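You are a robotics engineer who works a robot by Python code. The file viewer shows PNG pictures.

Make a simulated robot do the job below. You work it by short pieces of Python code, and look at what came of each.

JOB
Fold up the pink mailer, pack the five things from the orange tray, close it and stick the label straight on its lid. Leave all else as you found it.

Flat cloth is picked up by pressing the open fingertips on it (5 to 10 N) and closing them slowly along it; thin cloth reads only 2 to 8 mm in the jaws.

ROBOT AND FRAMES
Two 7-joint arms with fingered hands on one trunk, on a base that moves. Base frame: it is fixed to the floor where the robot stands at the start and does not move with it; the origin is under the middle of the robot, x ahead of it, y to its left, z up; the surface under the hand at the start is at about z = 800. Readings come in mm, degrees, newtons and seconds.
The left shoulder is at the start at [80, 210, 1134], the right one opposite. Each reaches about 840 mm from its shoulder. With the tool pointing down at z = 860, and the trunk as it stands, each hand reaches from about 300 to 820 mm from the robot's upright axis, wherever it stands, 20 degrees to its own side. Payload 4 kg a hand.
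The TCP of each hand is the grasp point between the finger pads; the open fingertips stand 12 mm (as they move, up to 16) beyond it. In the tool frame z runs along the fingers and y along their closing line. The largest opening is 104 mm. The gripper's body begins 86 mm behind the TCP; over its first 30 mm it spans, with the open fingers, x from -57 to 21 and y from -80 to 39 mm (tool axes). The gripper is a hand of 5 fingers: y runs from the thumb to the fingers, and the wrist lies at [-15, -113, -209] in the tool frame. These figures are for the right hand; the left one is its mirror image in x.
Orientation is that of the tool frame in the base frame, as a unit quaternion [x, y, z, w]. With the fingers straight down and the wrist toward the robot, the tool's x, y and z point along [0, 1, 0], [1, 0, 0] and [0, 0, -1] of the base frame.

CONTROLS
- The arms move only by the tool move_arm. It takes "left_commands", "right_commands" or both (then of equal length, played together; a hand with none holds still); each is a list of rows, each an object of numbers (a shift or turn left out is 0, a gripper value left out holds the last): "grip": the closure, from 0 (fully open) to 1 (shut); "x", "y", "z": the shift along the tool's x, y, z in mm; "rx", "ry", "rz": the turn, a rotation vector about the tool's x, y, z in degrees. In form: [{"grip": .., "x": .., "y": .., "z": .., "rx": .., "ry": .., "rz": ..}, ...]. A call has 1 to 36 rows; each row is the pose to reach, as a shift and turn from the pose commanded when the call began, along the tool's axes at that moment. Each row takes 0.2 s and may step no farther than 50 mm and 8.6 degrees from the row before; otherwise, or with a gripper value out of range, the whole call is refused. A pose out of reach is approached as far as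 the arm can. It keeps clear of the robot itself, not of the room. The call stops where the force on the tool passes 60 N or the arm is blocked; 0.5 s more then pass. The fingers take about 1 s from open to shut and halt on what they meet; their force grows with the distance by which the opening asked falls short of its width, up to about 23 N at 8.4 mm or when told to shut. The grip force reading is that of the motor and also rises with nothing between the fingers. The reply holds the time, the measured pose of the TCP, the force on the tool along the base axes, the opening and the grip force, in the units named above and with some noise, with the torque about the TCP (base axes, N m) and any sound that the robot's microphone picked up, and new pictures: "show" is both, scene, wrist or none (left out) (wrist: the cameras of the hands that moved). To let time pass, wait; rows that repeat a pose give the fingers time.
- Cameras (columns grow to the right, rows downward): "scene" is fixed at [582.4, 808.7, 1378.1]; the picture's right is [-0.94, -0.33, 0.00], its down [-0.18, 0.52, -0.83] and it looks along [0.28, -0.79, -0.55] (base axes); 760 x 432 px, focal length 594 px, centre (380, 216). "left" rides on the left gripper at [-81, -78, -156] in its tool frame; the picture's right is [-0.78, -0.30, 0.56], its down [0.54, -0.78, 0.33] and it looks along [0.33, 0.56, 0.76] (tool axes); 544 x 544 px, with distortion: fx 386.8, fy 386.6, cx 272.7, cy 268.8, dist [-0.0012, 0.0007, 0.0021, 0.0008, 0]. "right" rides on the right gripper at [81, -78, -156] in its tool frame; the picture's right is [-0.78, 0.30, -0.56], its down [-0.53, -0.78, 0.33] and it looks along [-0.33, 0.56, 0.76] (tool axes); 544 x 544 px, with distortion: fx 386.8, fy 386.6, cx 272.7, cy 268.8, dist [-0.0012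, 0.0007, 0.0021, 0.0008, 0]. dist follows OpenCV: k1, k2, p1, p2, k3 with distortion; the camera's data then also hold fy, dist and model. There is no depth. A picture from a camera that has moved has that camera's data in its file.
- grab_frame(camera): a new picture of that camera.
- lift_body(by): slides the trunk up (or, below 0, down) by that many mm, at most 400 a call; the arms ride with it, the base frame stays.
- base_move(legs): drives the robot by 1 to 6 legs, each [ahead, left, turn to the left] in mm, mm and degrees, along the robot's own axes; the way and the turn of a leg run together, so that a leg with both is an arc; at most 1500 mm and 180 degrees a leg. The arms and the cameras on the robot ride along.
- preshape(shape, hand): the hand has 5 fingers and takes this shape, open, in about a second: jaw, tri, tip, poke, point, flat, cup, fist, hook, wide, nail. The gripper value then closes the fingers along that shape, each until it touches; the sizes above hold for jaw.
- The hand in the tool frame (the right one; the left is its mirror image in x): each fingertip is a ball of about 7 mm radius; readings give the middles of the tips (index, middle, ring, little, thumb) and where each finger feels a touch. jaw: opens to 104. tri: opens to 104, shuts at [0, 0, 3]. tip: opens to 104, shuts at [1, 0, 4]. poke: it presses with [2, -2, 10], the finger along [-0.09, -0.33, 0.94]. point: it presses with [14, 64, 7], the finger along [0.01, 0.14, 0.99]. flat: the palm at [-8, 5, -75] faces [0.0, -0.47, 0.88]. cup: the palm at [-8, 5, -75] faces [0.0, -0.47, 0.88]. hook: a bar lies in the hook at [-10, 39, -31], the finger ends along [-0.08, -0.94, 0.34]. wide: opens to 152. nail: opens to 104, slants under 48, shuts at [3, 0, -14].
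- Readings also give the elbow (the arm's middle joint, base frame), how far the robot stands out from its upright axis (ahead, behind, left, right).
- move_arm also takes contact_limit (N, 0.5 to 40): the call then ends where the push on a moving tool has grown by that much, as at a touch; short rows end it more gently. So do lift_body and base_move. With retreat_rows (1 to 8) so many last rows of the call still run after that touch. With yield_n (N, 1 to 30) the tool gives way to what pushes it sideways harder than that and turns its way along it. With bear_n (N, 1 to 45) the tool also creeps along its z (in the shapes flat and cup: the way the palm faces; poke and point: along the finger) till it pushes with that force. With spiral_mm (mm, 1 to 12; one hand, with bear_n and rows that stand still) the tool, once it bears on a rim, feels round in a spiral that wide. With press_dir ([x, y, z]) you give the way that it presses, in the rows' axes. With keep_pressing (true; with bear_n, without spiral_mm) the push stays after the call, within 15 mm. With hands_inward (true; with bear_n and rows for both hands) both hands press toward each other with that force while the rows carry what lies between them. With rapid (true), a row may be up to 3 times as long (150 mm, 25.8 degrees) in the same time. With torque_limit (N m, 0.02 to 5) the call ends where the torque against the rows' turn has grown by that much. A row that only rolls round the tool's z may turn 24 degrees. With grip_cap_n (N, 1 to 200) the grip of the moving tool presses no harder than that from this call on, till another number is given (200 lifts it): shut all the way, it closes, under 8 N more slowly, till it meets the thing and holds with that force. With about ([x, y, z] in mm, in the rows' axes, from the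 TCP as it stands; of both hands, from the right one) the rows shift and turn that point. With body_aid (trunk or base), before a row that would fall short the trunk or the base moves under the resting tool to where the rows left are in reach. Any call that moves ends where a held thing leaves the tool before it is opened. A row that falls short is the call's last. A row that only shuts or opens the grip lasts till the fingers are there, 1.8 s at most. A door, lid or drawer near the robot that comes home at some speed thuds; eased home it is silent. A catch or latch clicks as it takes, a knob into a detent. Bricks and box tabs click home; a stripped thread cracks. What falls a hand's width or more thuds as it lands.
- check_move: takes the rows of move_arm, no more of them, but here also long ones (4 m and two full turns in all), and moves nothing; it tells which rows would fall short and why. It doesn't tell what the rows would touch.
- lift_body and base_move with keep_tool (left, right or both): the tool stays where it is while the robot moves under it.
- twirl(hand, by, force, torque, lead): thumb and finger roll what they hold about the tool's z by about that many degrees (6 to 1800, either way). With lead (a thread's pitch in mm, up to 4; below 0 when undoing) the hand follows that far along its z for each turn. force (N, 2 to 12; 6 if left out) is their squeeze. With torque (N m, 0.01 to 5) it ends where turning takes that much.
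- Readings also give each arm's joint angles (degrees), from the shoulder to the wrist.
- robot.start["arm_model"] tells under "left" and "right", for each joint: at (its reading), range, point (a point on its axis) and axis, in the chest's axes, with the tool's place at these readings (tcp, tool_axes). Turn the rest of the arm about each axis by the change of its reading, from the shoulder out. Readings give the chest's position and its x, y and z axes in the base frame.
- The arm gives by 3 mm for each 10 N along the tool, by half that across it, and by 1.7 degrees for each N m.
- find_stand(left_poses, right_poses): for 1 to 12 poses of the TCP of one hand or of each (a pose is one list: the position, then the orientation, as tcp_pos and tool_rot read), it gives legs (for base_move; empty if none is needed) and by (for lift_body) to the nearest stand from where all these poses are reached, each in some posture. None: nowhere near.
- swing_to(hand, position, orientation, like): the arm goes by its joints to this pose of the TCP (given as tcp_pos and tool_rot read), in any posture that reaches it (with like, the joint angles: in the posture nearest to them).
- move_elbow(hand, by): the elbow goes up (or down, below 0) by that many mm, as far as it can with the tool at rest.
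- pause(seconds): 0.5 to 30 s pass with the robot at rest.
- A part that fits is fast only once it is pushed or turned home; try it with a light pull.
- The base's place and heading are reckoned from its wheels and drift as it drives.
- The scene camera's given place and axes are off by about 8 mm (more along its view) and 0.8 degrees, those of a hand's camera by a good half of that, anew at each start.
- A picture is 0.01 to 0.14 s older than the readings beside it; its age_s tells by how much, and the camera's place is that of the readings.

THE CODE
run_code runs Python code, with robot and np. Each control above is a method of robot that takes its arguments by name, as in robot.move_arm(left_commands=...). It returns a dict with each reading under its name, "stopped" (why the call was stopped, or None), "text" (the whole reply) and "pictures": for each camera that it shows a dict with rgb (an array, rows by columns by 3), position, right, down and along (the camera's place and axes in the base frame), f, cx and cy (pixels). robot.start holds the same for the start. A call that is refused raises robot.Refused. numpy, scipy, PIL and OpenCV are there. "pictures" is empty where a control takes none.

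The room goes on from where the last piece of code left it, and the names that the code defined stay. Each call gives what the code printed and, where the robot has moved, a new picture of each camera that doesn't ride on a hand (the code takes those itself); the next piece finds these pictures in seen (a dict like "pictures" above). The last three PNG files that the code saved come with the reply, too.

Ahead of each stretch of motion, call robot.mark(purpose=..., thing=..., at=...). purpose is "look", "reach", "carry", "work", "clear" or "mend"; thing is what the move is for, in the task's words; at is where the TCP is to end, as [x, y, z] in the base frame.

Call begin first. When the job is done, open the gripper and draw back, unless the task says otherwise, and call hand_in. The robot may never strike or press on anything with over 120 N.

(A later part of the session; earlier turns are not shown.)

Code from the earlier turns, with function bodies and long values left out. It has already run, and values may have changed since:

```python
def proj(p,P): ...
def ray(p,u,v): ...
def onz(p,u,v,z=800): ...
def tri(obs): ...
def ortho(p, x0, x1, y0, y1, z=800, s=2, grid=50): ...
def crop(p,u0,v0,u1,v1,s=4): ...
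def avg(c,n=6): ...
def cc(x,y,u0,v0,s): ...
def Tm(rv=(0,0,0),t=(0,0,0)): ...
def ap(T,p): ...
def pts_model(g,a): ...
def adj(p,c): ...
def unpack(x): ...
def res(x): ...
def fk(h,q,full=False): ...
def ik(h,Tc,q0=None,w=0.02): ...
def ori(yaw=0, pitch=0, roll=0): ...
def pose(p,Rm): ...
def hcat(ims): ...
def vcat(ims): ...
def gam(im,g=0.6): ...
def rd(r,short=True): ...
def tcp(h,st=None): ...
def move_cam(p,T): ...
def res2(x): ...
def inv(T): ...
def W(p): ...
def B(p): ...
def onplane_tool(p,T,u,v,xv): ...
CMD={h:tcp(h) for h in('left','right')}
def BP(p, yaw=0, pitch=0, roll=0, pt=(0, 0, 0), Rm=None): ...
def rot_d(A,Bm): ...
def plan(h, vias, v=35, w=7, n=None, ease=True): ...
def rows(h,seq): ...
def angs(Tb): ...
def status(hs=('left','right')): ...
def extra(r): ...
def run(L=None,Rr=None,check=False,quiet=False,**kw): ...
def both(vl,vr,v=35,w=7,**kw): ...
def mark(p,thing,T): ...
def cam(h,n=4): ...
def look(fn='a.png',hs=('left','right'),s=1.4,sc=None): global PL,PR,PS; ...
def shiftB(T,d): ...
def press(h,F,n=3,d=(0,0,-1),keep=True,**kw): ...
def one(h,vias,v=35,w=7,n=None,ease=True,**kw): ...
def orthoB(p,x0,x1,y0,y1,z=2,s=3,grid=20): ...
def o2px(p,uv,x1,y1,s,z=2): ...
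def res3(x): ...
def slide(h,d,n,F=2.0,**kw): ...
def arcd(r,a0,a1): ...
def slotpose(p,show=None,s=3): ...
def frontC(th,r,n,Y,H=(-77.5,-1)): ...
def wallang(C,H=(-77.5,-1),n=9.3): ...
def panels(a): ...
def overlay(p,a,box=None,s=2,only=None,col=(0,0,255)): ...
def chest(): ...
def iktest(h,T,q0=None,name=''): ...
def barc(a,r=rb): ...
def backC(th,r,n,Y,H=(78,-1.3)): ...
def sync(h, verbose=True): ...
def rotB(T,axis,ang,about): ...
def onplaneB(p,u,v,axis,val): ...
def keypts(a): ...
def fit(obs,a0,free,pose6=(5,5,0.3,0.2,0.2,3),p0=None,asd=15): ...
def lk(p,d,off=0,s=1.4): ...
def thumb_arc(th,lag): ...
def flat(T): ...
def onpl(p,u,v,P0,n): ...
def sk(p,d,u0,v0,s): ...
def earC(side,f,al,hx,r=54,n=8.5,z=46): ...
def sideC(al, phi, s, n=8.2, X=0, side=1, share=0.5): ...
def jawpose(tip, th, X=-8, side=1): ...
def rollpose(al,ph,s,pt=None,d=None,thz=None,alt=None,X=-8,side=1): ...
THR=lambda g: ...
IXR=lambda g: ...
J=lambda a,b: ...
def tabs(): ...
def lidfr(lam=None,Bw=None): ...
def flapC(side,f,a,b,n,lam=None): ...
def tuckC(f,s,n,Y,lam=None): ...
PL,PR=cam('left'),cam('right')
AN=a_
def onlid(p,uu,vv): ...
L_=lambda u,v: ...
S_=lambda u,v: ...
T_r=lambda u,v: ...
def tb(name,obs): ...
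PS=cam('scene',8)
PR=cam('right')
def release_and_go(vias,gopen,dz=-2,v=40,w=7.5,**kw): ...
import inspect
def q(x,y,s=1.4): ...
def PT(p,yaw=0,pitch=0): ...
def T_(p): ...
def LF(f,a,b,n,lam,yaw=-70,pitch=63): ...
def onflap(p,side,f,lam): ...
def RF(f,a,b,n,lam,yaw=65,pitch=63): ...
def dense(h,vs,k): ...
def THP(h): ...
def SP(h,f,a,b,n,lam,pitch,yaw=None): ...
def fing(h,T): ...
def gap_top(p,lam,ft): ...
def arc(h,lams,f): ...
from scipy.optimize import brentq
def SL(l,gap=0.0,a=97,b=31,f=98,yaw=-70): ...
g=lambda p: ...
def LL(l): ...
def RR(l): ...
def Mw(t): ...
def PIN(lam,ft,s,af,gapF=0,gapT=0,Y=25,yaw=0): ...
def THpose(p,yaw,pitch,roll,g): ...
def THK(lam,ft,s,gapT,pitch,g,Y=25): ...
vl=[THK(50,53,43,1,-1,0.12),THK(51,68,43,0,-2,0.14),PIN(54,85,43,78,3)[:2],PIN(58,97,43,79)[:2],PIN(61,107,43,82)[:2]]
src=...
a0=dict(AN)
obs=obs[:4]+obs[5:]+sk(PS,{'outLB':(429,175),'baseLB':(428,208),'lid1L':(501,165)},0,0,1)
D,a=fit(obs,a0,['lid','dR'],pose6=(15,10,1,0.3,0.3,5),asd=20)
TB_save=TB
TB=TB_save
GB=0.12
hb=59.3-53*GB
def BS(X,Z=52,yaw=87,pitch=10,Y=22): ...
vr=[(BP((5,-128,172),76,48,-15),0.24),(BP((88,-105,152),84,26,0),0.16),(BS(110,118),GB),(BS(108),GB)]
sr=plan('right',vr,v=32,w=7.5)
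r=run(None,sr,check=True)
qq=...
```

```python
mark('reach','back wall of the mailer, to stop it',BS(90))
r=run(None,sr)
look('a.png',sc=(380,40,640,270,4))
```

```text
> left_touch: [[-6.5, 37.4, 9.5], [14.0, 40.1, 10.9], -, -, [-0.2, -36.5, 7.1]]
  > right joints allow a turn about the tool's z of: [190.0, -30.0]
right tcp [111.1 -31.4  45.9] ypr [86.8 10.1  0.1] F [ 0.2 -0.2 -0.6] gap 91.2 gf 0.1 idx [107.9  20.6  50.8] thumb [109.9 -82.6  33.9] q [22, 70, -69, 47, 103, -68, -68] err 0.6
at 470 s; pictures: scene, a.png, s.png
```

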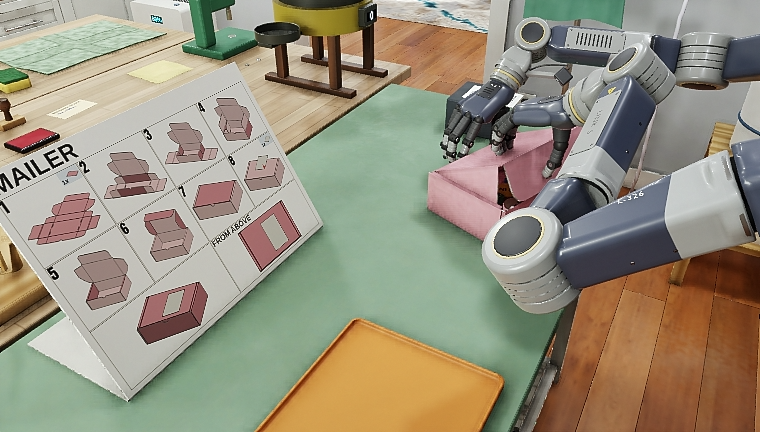

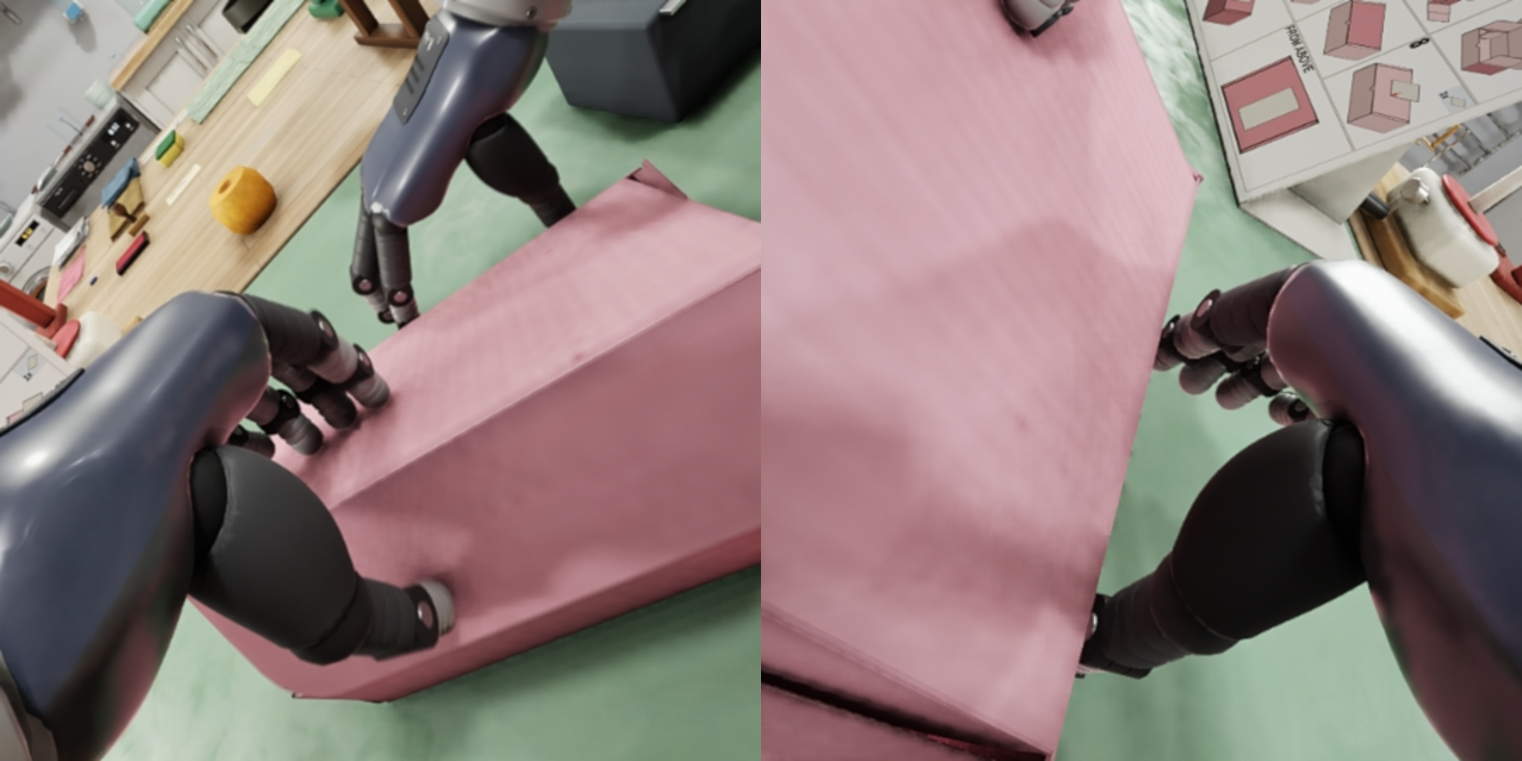

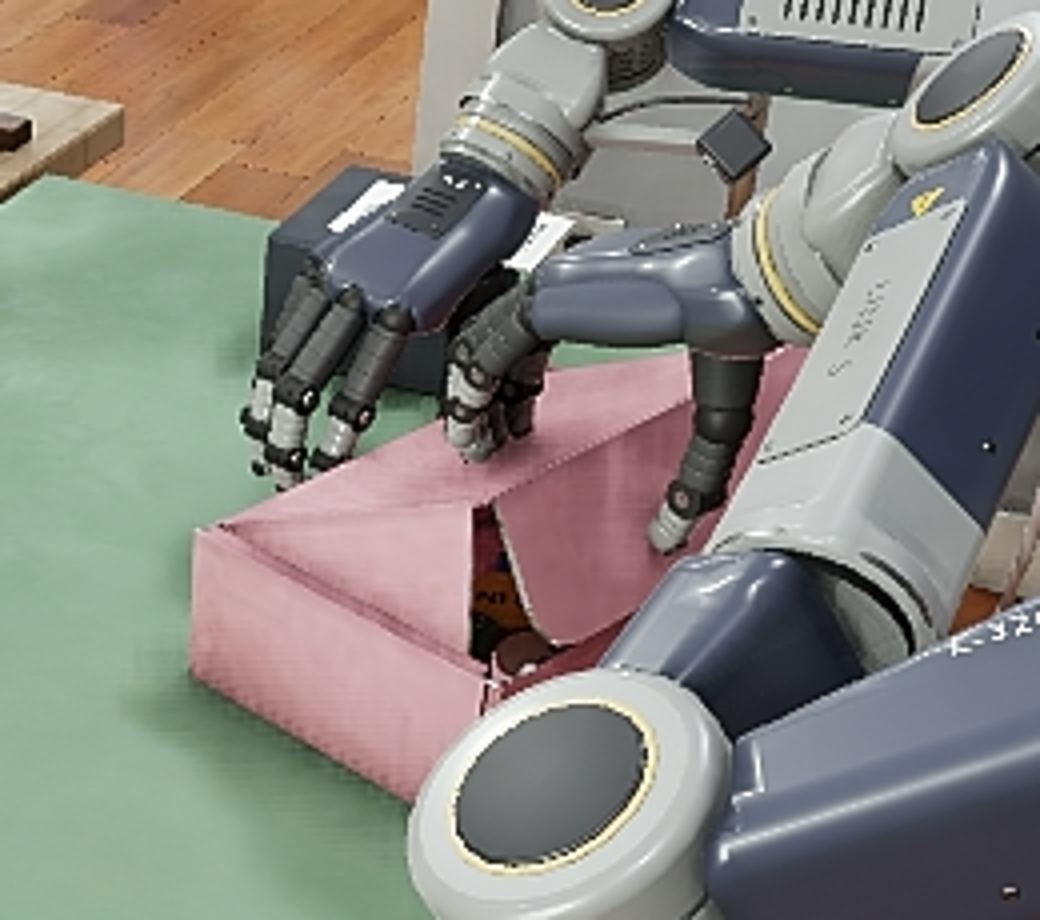

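```python
mark('work','mailer: against the thumb on its tuck',BS(88.5))
r=one('right',[(BS(88.5),GB)],n=4,ease=False,contact_limit=14)
if r['stopped']: sync('right')
status(['left'])
look('a.png',sc=(380,40,640,270,4))
AN.update(lid=61,tuck=104)
hcat([overlay(PL,AN,(150,90,544,544),2,only=('lid','tuck','F')),overlay(PS,AN,(410,120,610,270),4,only=('lid','tuck','F','Lo'))]).save('a.png')
```

```text
> left_touch: [-, -, -, -, [-0.3, -40.2, 6.4]]
  > right_touch: [[14.3, 50.7, -17.1], -, -, -, -]
  > right joints allow a turn about the tool's z of: [190.0, -40.0]
  > stopped in row 4 (left hand): the held thing left the tool; the commanded pose is now the measured one
STOPPED stopped in row 4 (left hand): the held thing left the tool; the commanded pose is now the measured one
right tcp [ 96.  -31.5  45.4] ypr [86.1  9.9  0.2] F [ 2.9  0.4 -0.9] gap 89.9 gf 0.1 idx [93.4 20.5 50.2] thumb [ 94.1 -82.7  33.5] q [25, 68, -70, 54, 101, -67, -63] err 0.0
sync right cmd-measured [-1.2 -0.   1.6] 0.36 cmd-tracked [-1.2 -0.   1.6] 0.36
left tcp [-31.2  23.9 119.1] ypr [-0.2 11.2  0.1] F [-3.7 -0.1  1.6] gap 70.2 gf 0.1 idx [  8.5  17.3 123.9] thumb [-74.8  23.8 107.2] q [20, 59, -75, 113, 18, -96, 63] err 1.0
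at 472 s; pictures: scene, s.png, a.png
```

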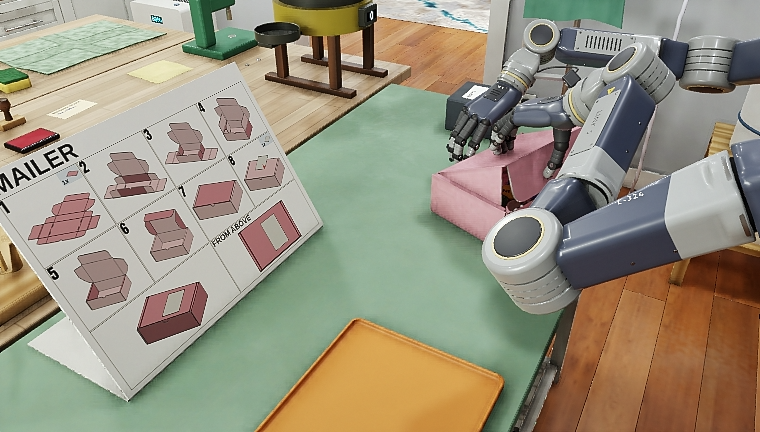

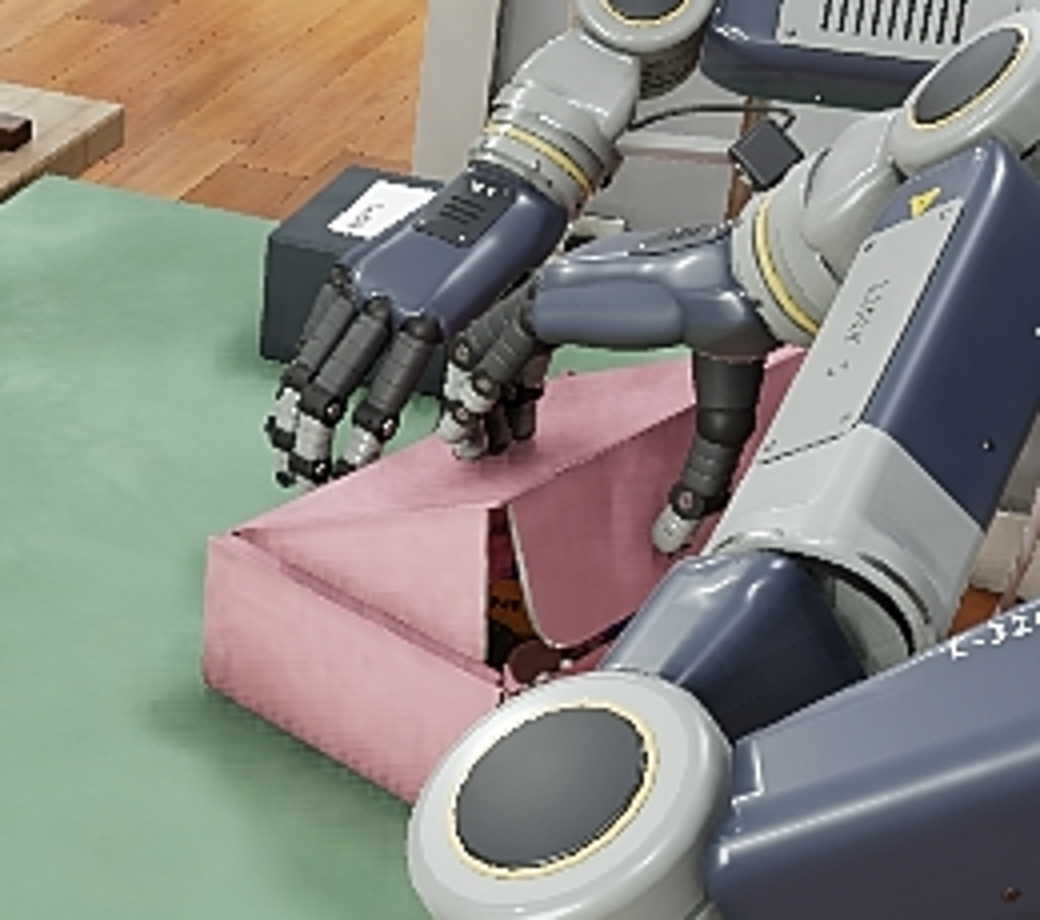

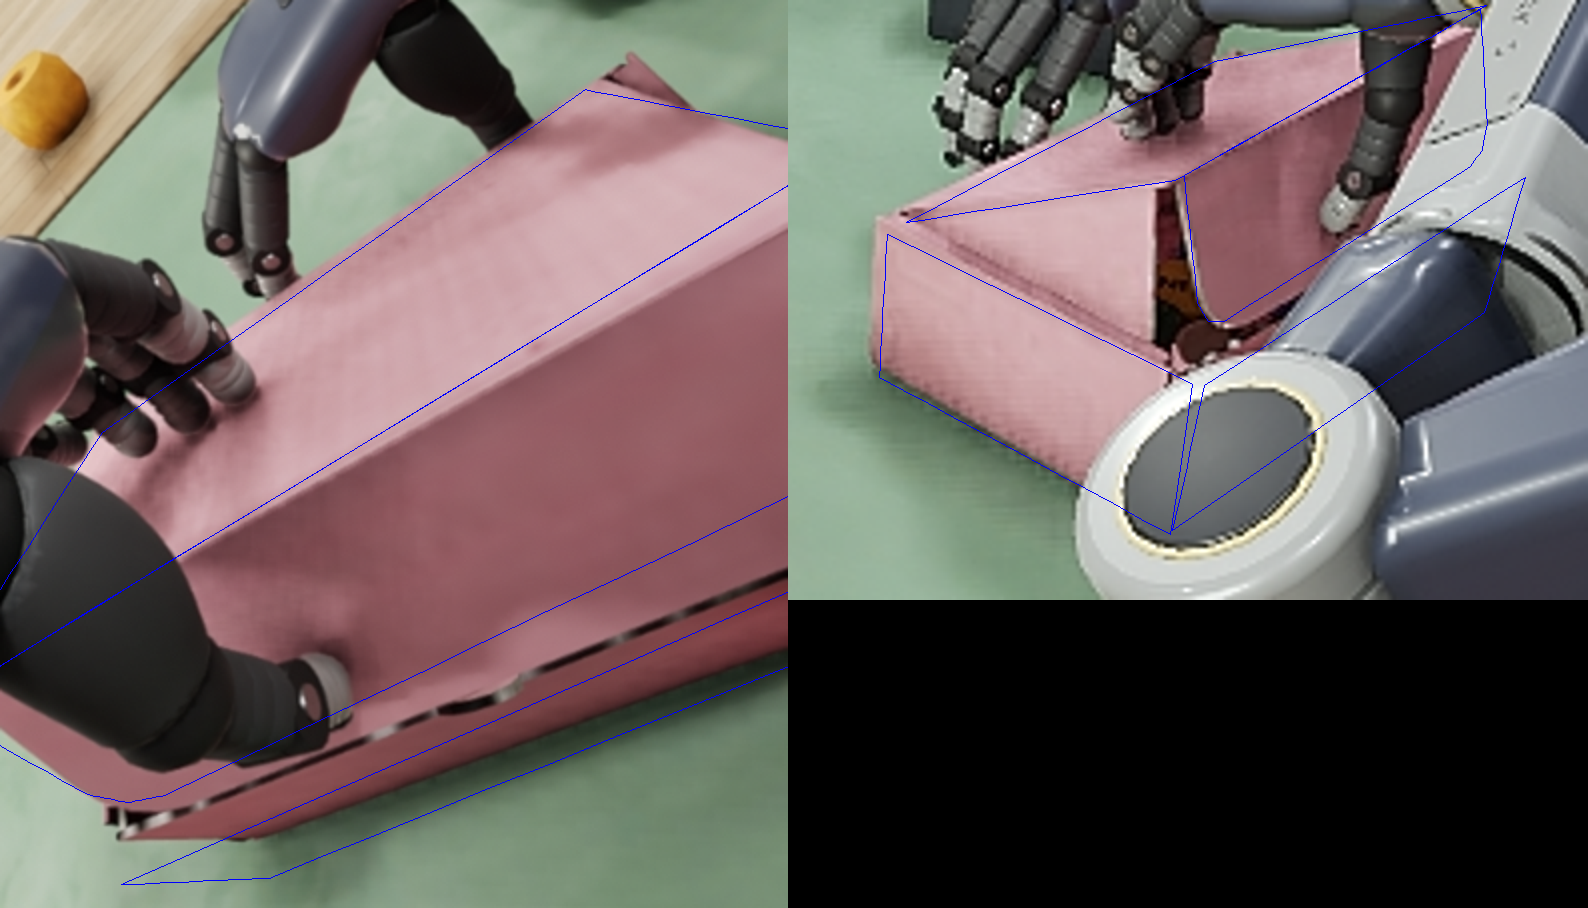

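```python
sync('left')
hcat([crop(PL,170,400,544,544,3),crop(PL,420,95,520,175,5)]).save('a.png')
def k2(p,d,u0,v0,s,off=0): return [(p,k,np.array(cc(v[0]-off,v[1],u0,v0,s))) for k,v in d.items()]
obs=k2(PL,{'topLF':(120,836),'outRB':(631,54),'lid0R':(612,75),'nR':(521,679),'nL':(437,713)},150,90,2)+k2(PS,{'outLB':(879,219),'baseLB':(872,358),'lid1L':(1170,182),'outLF':(1168,378)},410,120,4,788)
a0=dict(AN); a0.update(lid=63,tuck=98)
D,a=fit(obs,a0,['lid','F'],pose6=(15,10,1,0.3,0.3,5),asd=10)
TB_save=TB; TB=TB@D
hcat([overlay(PL,a,(150,90,544,544),2,only=('lid','tuck','F')),overlay(PS,a,(410,120,610,270),4,only=('lid','tuck','F','Lo'))]).save('b.png')
status(['left'])
TB=TB_save
```

```text
sync left cmd-measured [-0.  -0.2 -0.6] 0.24 cmd-tracked [-0.9 -0.7 -0.4] 0.27
pose [ 5.5 -3.4  0.  -0.2 -0.1 -2.8] angles {'lid': 63.0, 'F': 87.0} res px [1.3 3.5 3.7 0.3 1.  0.1 1.1 3.1 1. ]
left tcp [-37.7  25.2 119.3] ypr [ 2.6 11.1  0.2] F [-3.7 -0.3  1.6] gap 70.2 gf 0.1 idx [  2.3  20.5 123.9] thumb [-81.3  23.  107.5] q [20, 59, -75, 113, 18, -96, 63] err 0.6
at 472 s; pictures: scene, a.png, b.png
```

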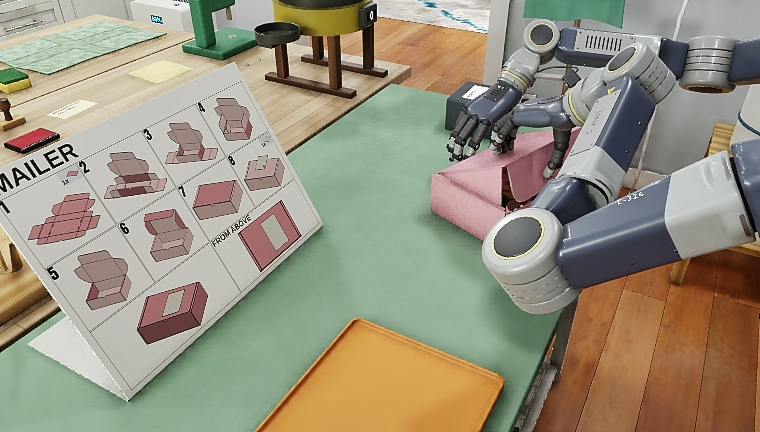

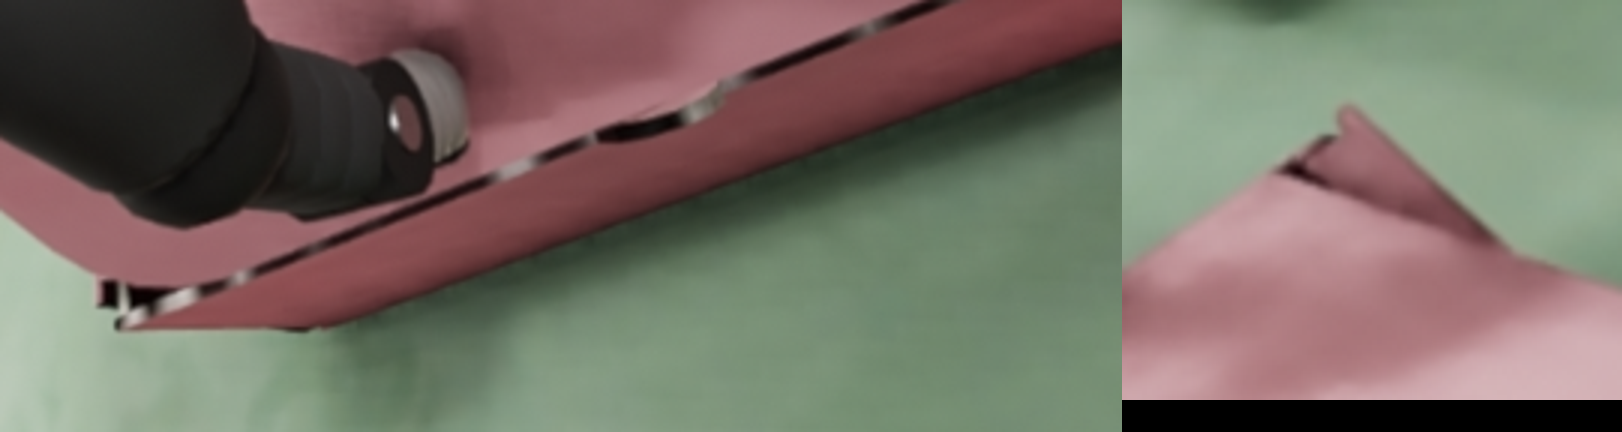

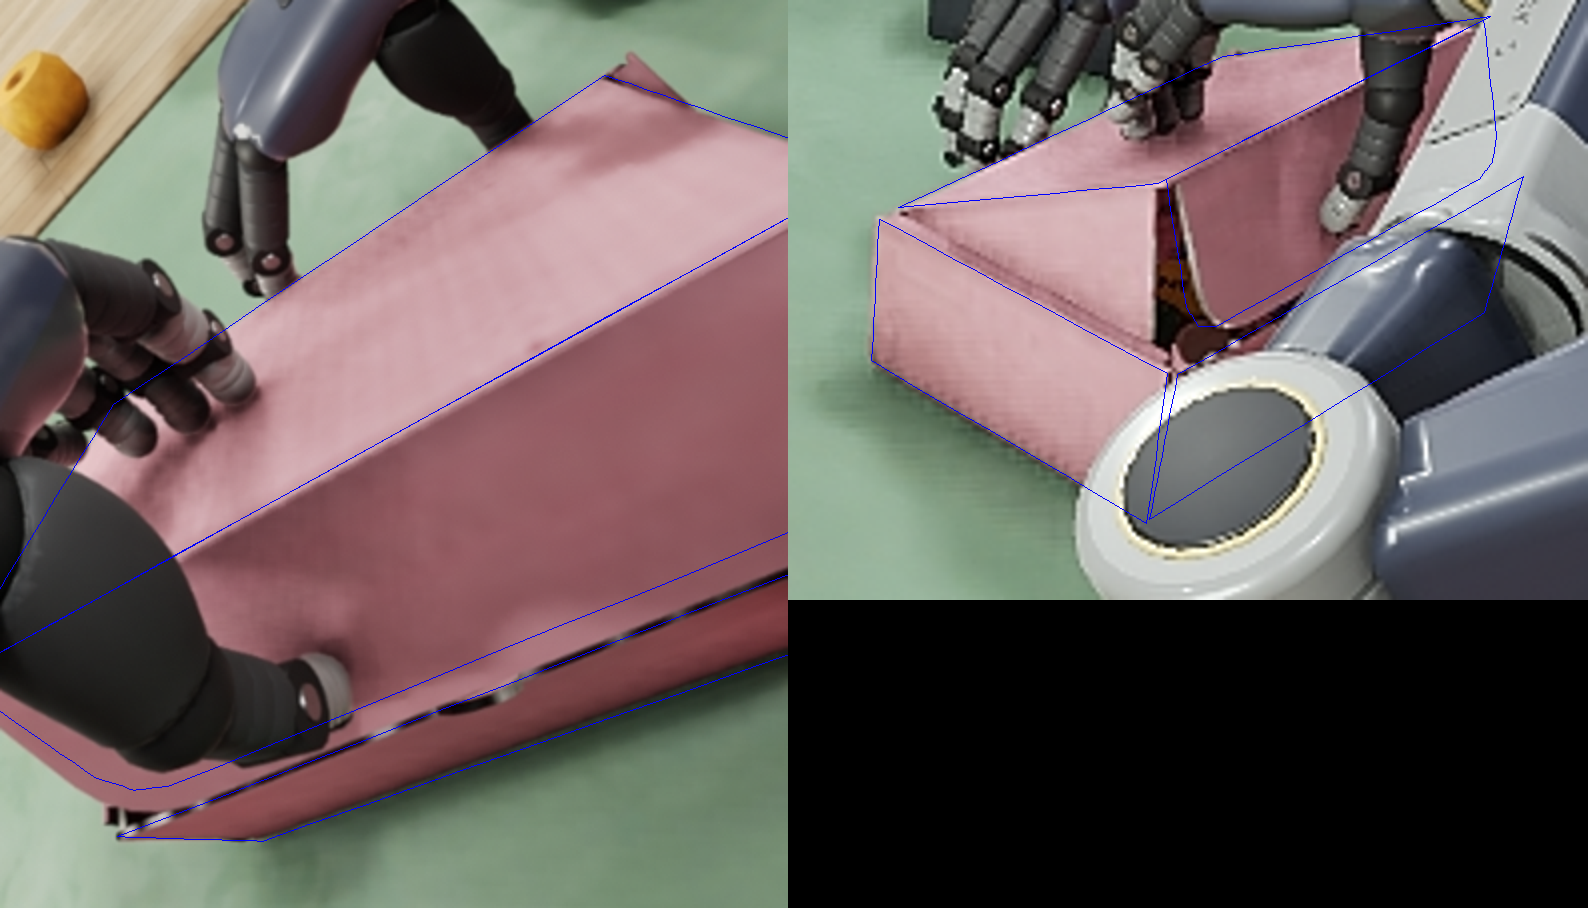

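```python
TB=TB@Tm((0,0,-2.8),(5.3,-3.2,0)); AN.update(lid=63,tuck=91,F=87); Hh=lidfr()[0]
def PING(lam,ft,s,gapF=0,Y=23,g=0.35):
    af=brentq(lambda a_:PIN(lam,ft,s,a_,gapF,0,Y)[2]-2*(59.3-53*g),50,130)
    T=PIN(lam,ft,s,af,gapF,0,Y,2)[0]; return (T,g)
T1=PING(62.5,109,42)
print(B(ap(T1[0],[[0,-40.7,2.6],[-6,40.7,4]])))
mark('work','tuck of the mailer lid',T1[0])
r=one('left',[T1],n=3,ease=False,contact_limit=10)
if r['stopped']: sync('left')
status(['right'])
look('a.png',sc=(380,40,640,270,4))
AN.update(lid=62.5,tuck=104)
hcat([overlay(PL,AN,(150,90,544,544),2,only=('lid','tuck','F')),overlay(PS,AN,(410,120,610,270),4,only=('lid','tuck','F','Lo'))]).save('a.png')
```

```text
[[-68.8  22.4 104.7]
 [ 11.2  19.2 120.4]]
  > left_touch: [-, -, -, -, [-0.4, -36.3, 4.6]]
  > right_touch: [[14.3, 49.6, -16.5], -, -, -, -]
  > left joints allow a turn about the tool's z of: [230.0, -30.0]
left tcp [-32.   24.6 117. ] ypr [ 2.1 11.4  0.2] F [-2.6  1.4  3.4] gap 67.5 gf 0.0 idx [  8.   19.6 121.9] thumb [-71.   24.  105.8] q [20, 59, -75, 111, 18, -94, 62] err 2.8
right tcp [ 92.1 -23.5  45.7] ypr [88.9  9.9  0.2] F [ 3.7  0.6 -0.7] gap 90.9 gf 0.0 idx [87.2 29.8 51.2] thumb [ 92.7 -74.7  33.8] q [25, 68, -70, 54, 101, -67, -63] err 1.9
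at 473 s; pictures: scene, s.png, a.png
```

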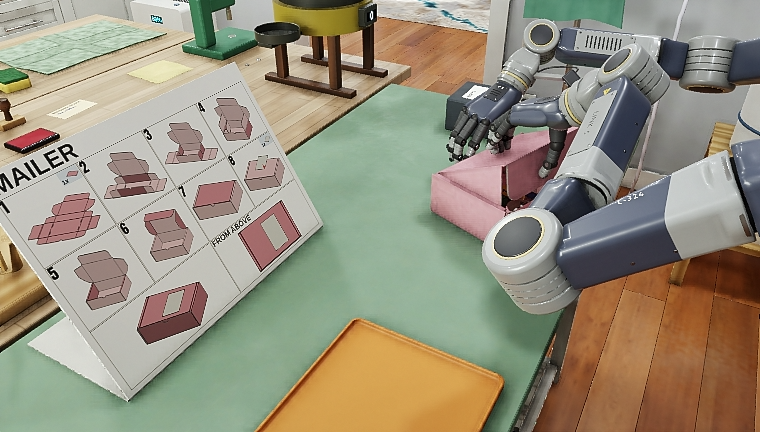

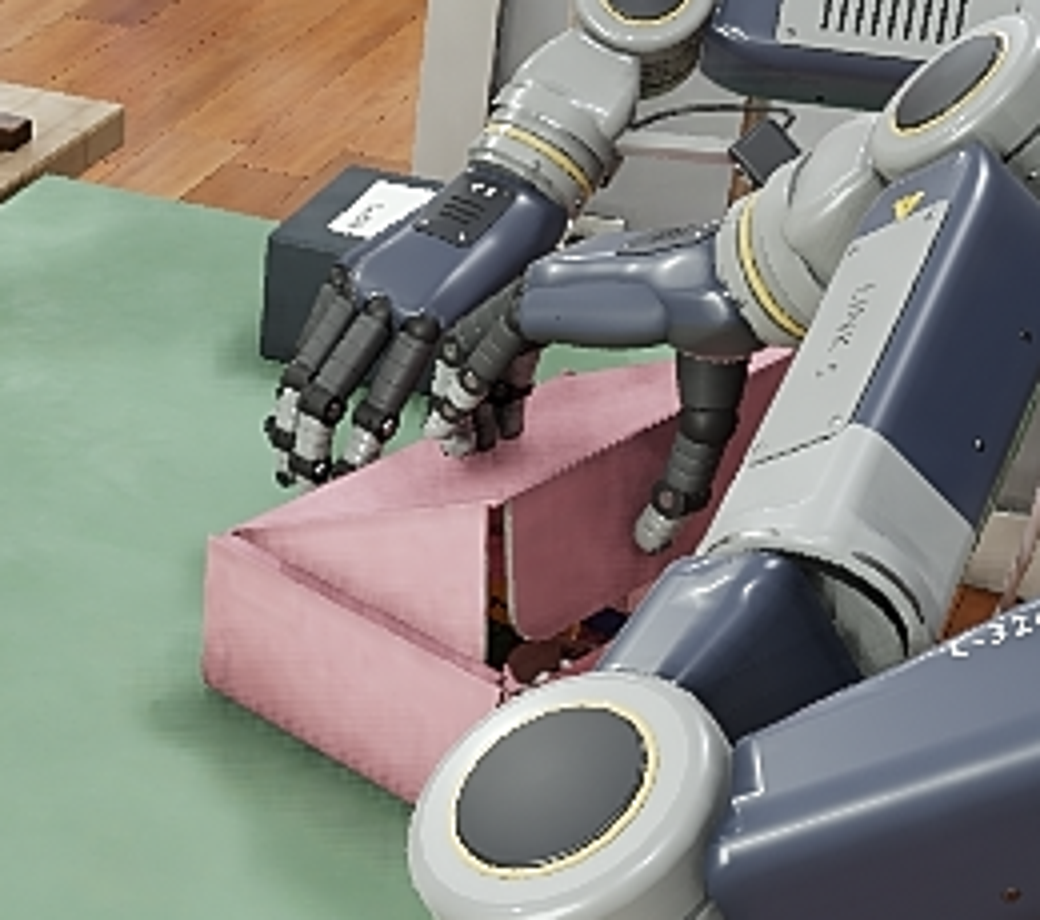

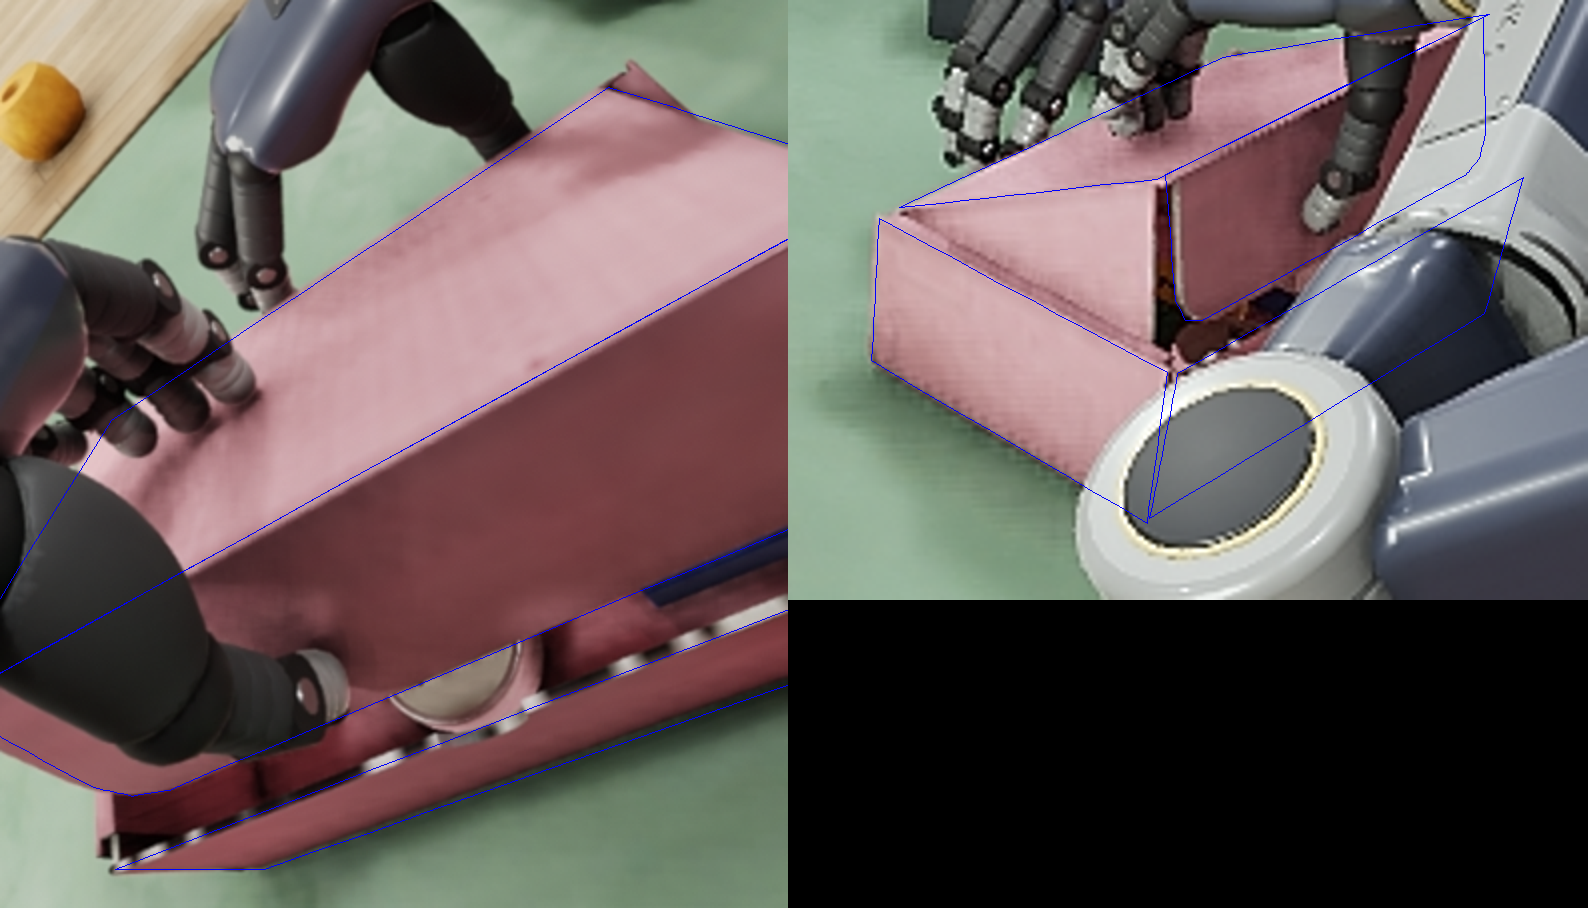

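```python
vl=[PING(66.5,110,41.5),PING(70.5,108,39.5)]
print([B(ap(T[0],[[0,-40.7,2.6],[-6,40.7,4]])) for T in vl])
mark('work','lid of the mailer',vl[-1][0])
r=run(dense('left',[v_[0] for v_ in vl],[2,2]),None,contact_limit=10)
if r['stopped']: sync('left')
status(['right'])
look('a.png',sc=(380,40,640,270,4))
AN.update(lid=70.5,tuck=104)
hcat([overlay(PL,AN,(150,90,544,544),2,only=('lid','tuck','F')),overlay(PS,AN,(410,120,610,270),4,only=('lid','tuck','F','Lo'))]).save('a.png')
```

```text
[array([[-69.8,  22.4,  94.7],
       [  9.2,  19.2, 115.2]]), array([[-72.1,  22.4,  86.7],
       [  5.9,  19.1, 110.6]])]
  > left_touch: [[-6.1, 37.7, 9.0], [11.0, 37.0, 9.1], -, -, [-0.6, -35.3, 5.1]]
  > right_touch: [[13.7, 45.6, -15.6], -, -, -, -]
  > left joints allow a turn about the tool's z of: [240.0, -40.0]
left tcp [-34.3  24.3 103.4] ypr [ 1.9 17.8 -0.1] F [-3.7  0.8  2.1] gap 66.5 gf 0.1 idx [  5.9  19.4 111.9] thumb [-71.9  22.3  87.9] q [24, 55, -82, 115, 7, -90, 66] err 1.7
right tcp [ 91.9 -23.6  48.3] ypr [88.9 10.1  0.2] F [3.5 1.  0.4] gap 93.0 gf 0.0 idx [87.1 29.2 53.1] thumb [ 92.5 -74.8  36.3] q [25, 68, -70, 54, 101, -67, -63] err 1.7
at 475 s; pictures: scene, s.png, a.png
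```

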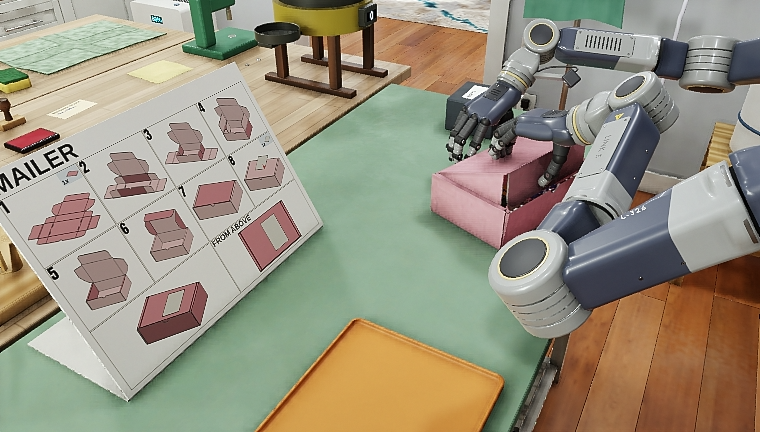

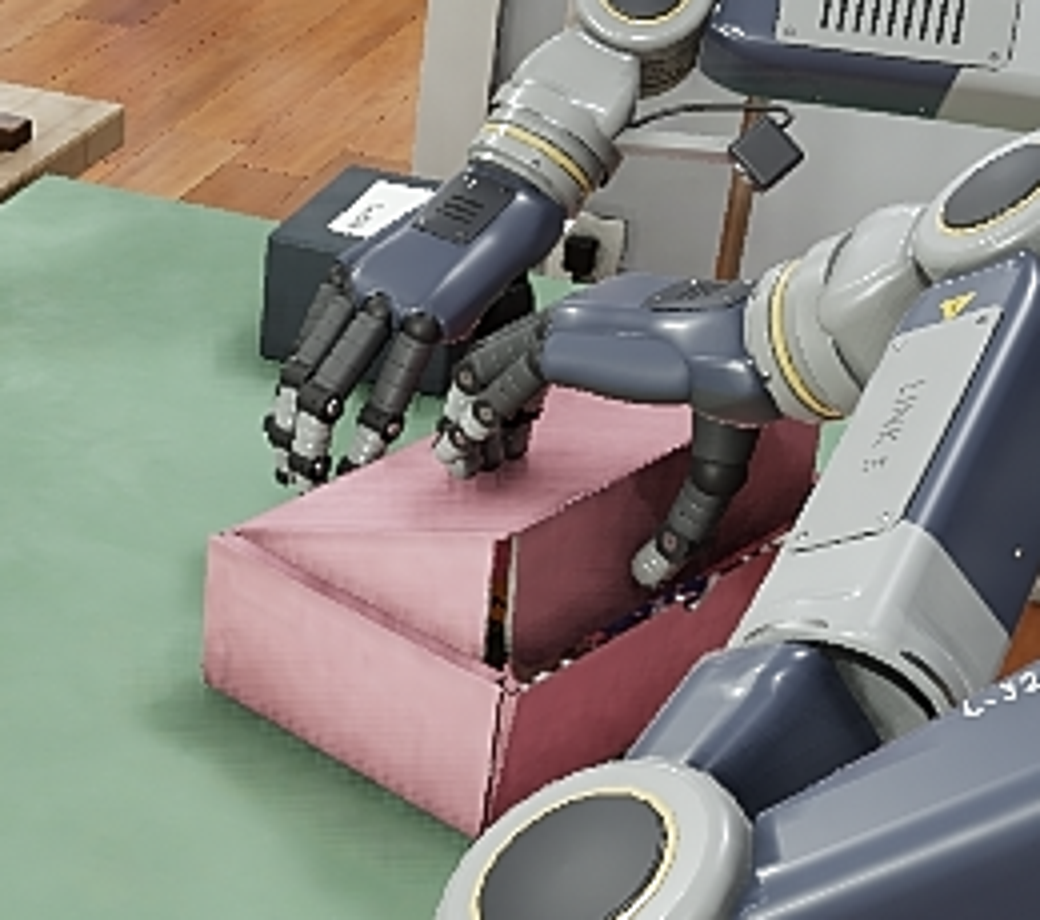

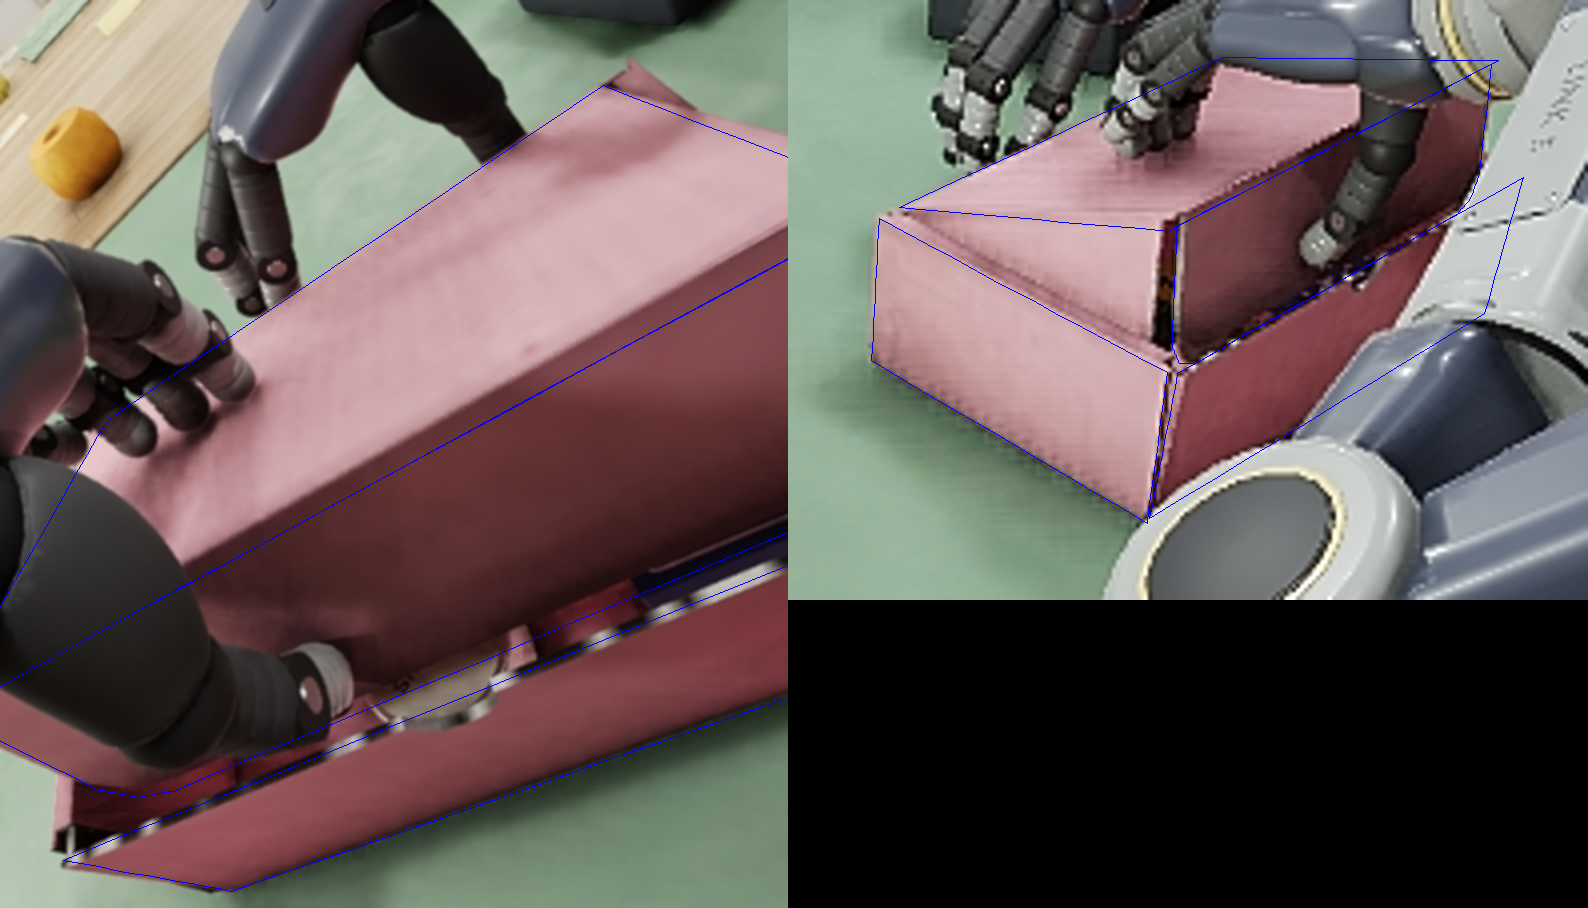

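```python
def FP(X,Z,pitch,g,Y=27,yaw=2): return (BP((X,Y,Z),yaw,pitch,0,(2,59.3-53*g,4.1)),g)
vl=[FP(4,103,10,0.35),FP(1,97,4,0.27),FP(-1,90,-2,0.22),FP(-2,82,-4,0.22)]
print([B(ap(T[0],[[0,-(59.3-53*T[1]),2.6]]))[0] for T in vl])
seq=[]
for v_ in vl: seq+=[v_]
mark('work','lid of the mailer: press it home',vl[-1][0])
r=run(seq,None,contact_limit=12)
if r['stopped']: sync('left')
status(['right'])
print(r['text'][-300:])
look('a.png',sc=(380,40,640,270,4))
```

```text
[array([-76.4,  22.2,  90.3]), array([-88.7,  21.9,  92.2]), array([-96. ,  21.7,  94.8]), array([-96.8,  21.7,  90.1])]
  > left_touch: [-, [8.7, 52.1, 11.5], -, -, -]
  > right_touch: [[14.0, 51.0, -15.9], -, -, -, -]
  > left joints allow a turn about the tool's z of: [210.0, -130.0]
left tcp [-47.4  25.   90.2] ypr [ 1.9 -3.5  0.1] F [ 0.4 -0.7  3.9] gap 84.8 gf 0.1 idx [ 0.6 20.4 83.1] thumb [-95.8  24.1  90.1] q [18, 59, -70, 104, 31, -99, 58] err 2.5
right tcp [ 92.6 -25.1  46.8] ypr [89.  10.   0.1] F [1.7 1.5 0.3] gap 90.4 gf 0.1 idx [87.6 28.1 52.6] thumb [ 93.3 -76.3  34.9] q [25, 68, -70, 54, 101, -67, -63] err 2.1
urn about the tool's z of: [210.0, -130.0]
trunk travel left (down, up): [-509.0, 331.0]
robot x, y, heading: [181.5, 86.0, -20.9]
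stands out: [664.0, 270.0, 375.0, 418.0]
chest position: [184.7, 85.4, 1133.0]
chest axes: [[0.9332, -0.3593, -0.0031], [0.3593, 0.9332, 0.0004], [0.0028, -0.0015, 1.0]]
at 476 s; pictures: scene, a.png, s.png
```

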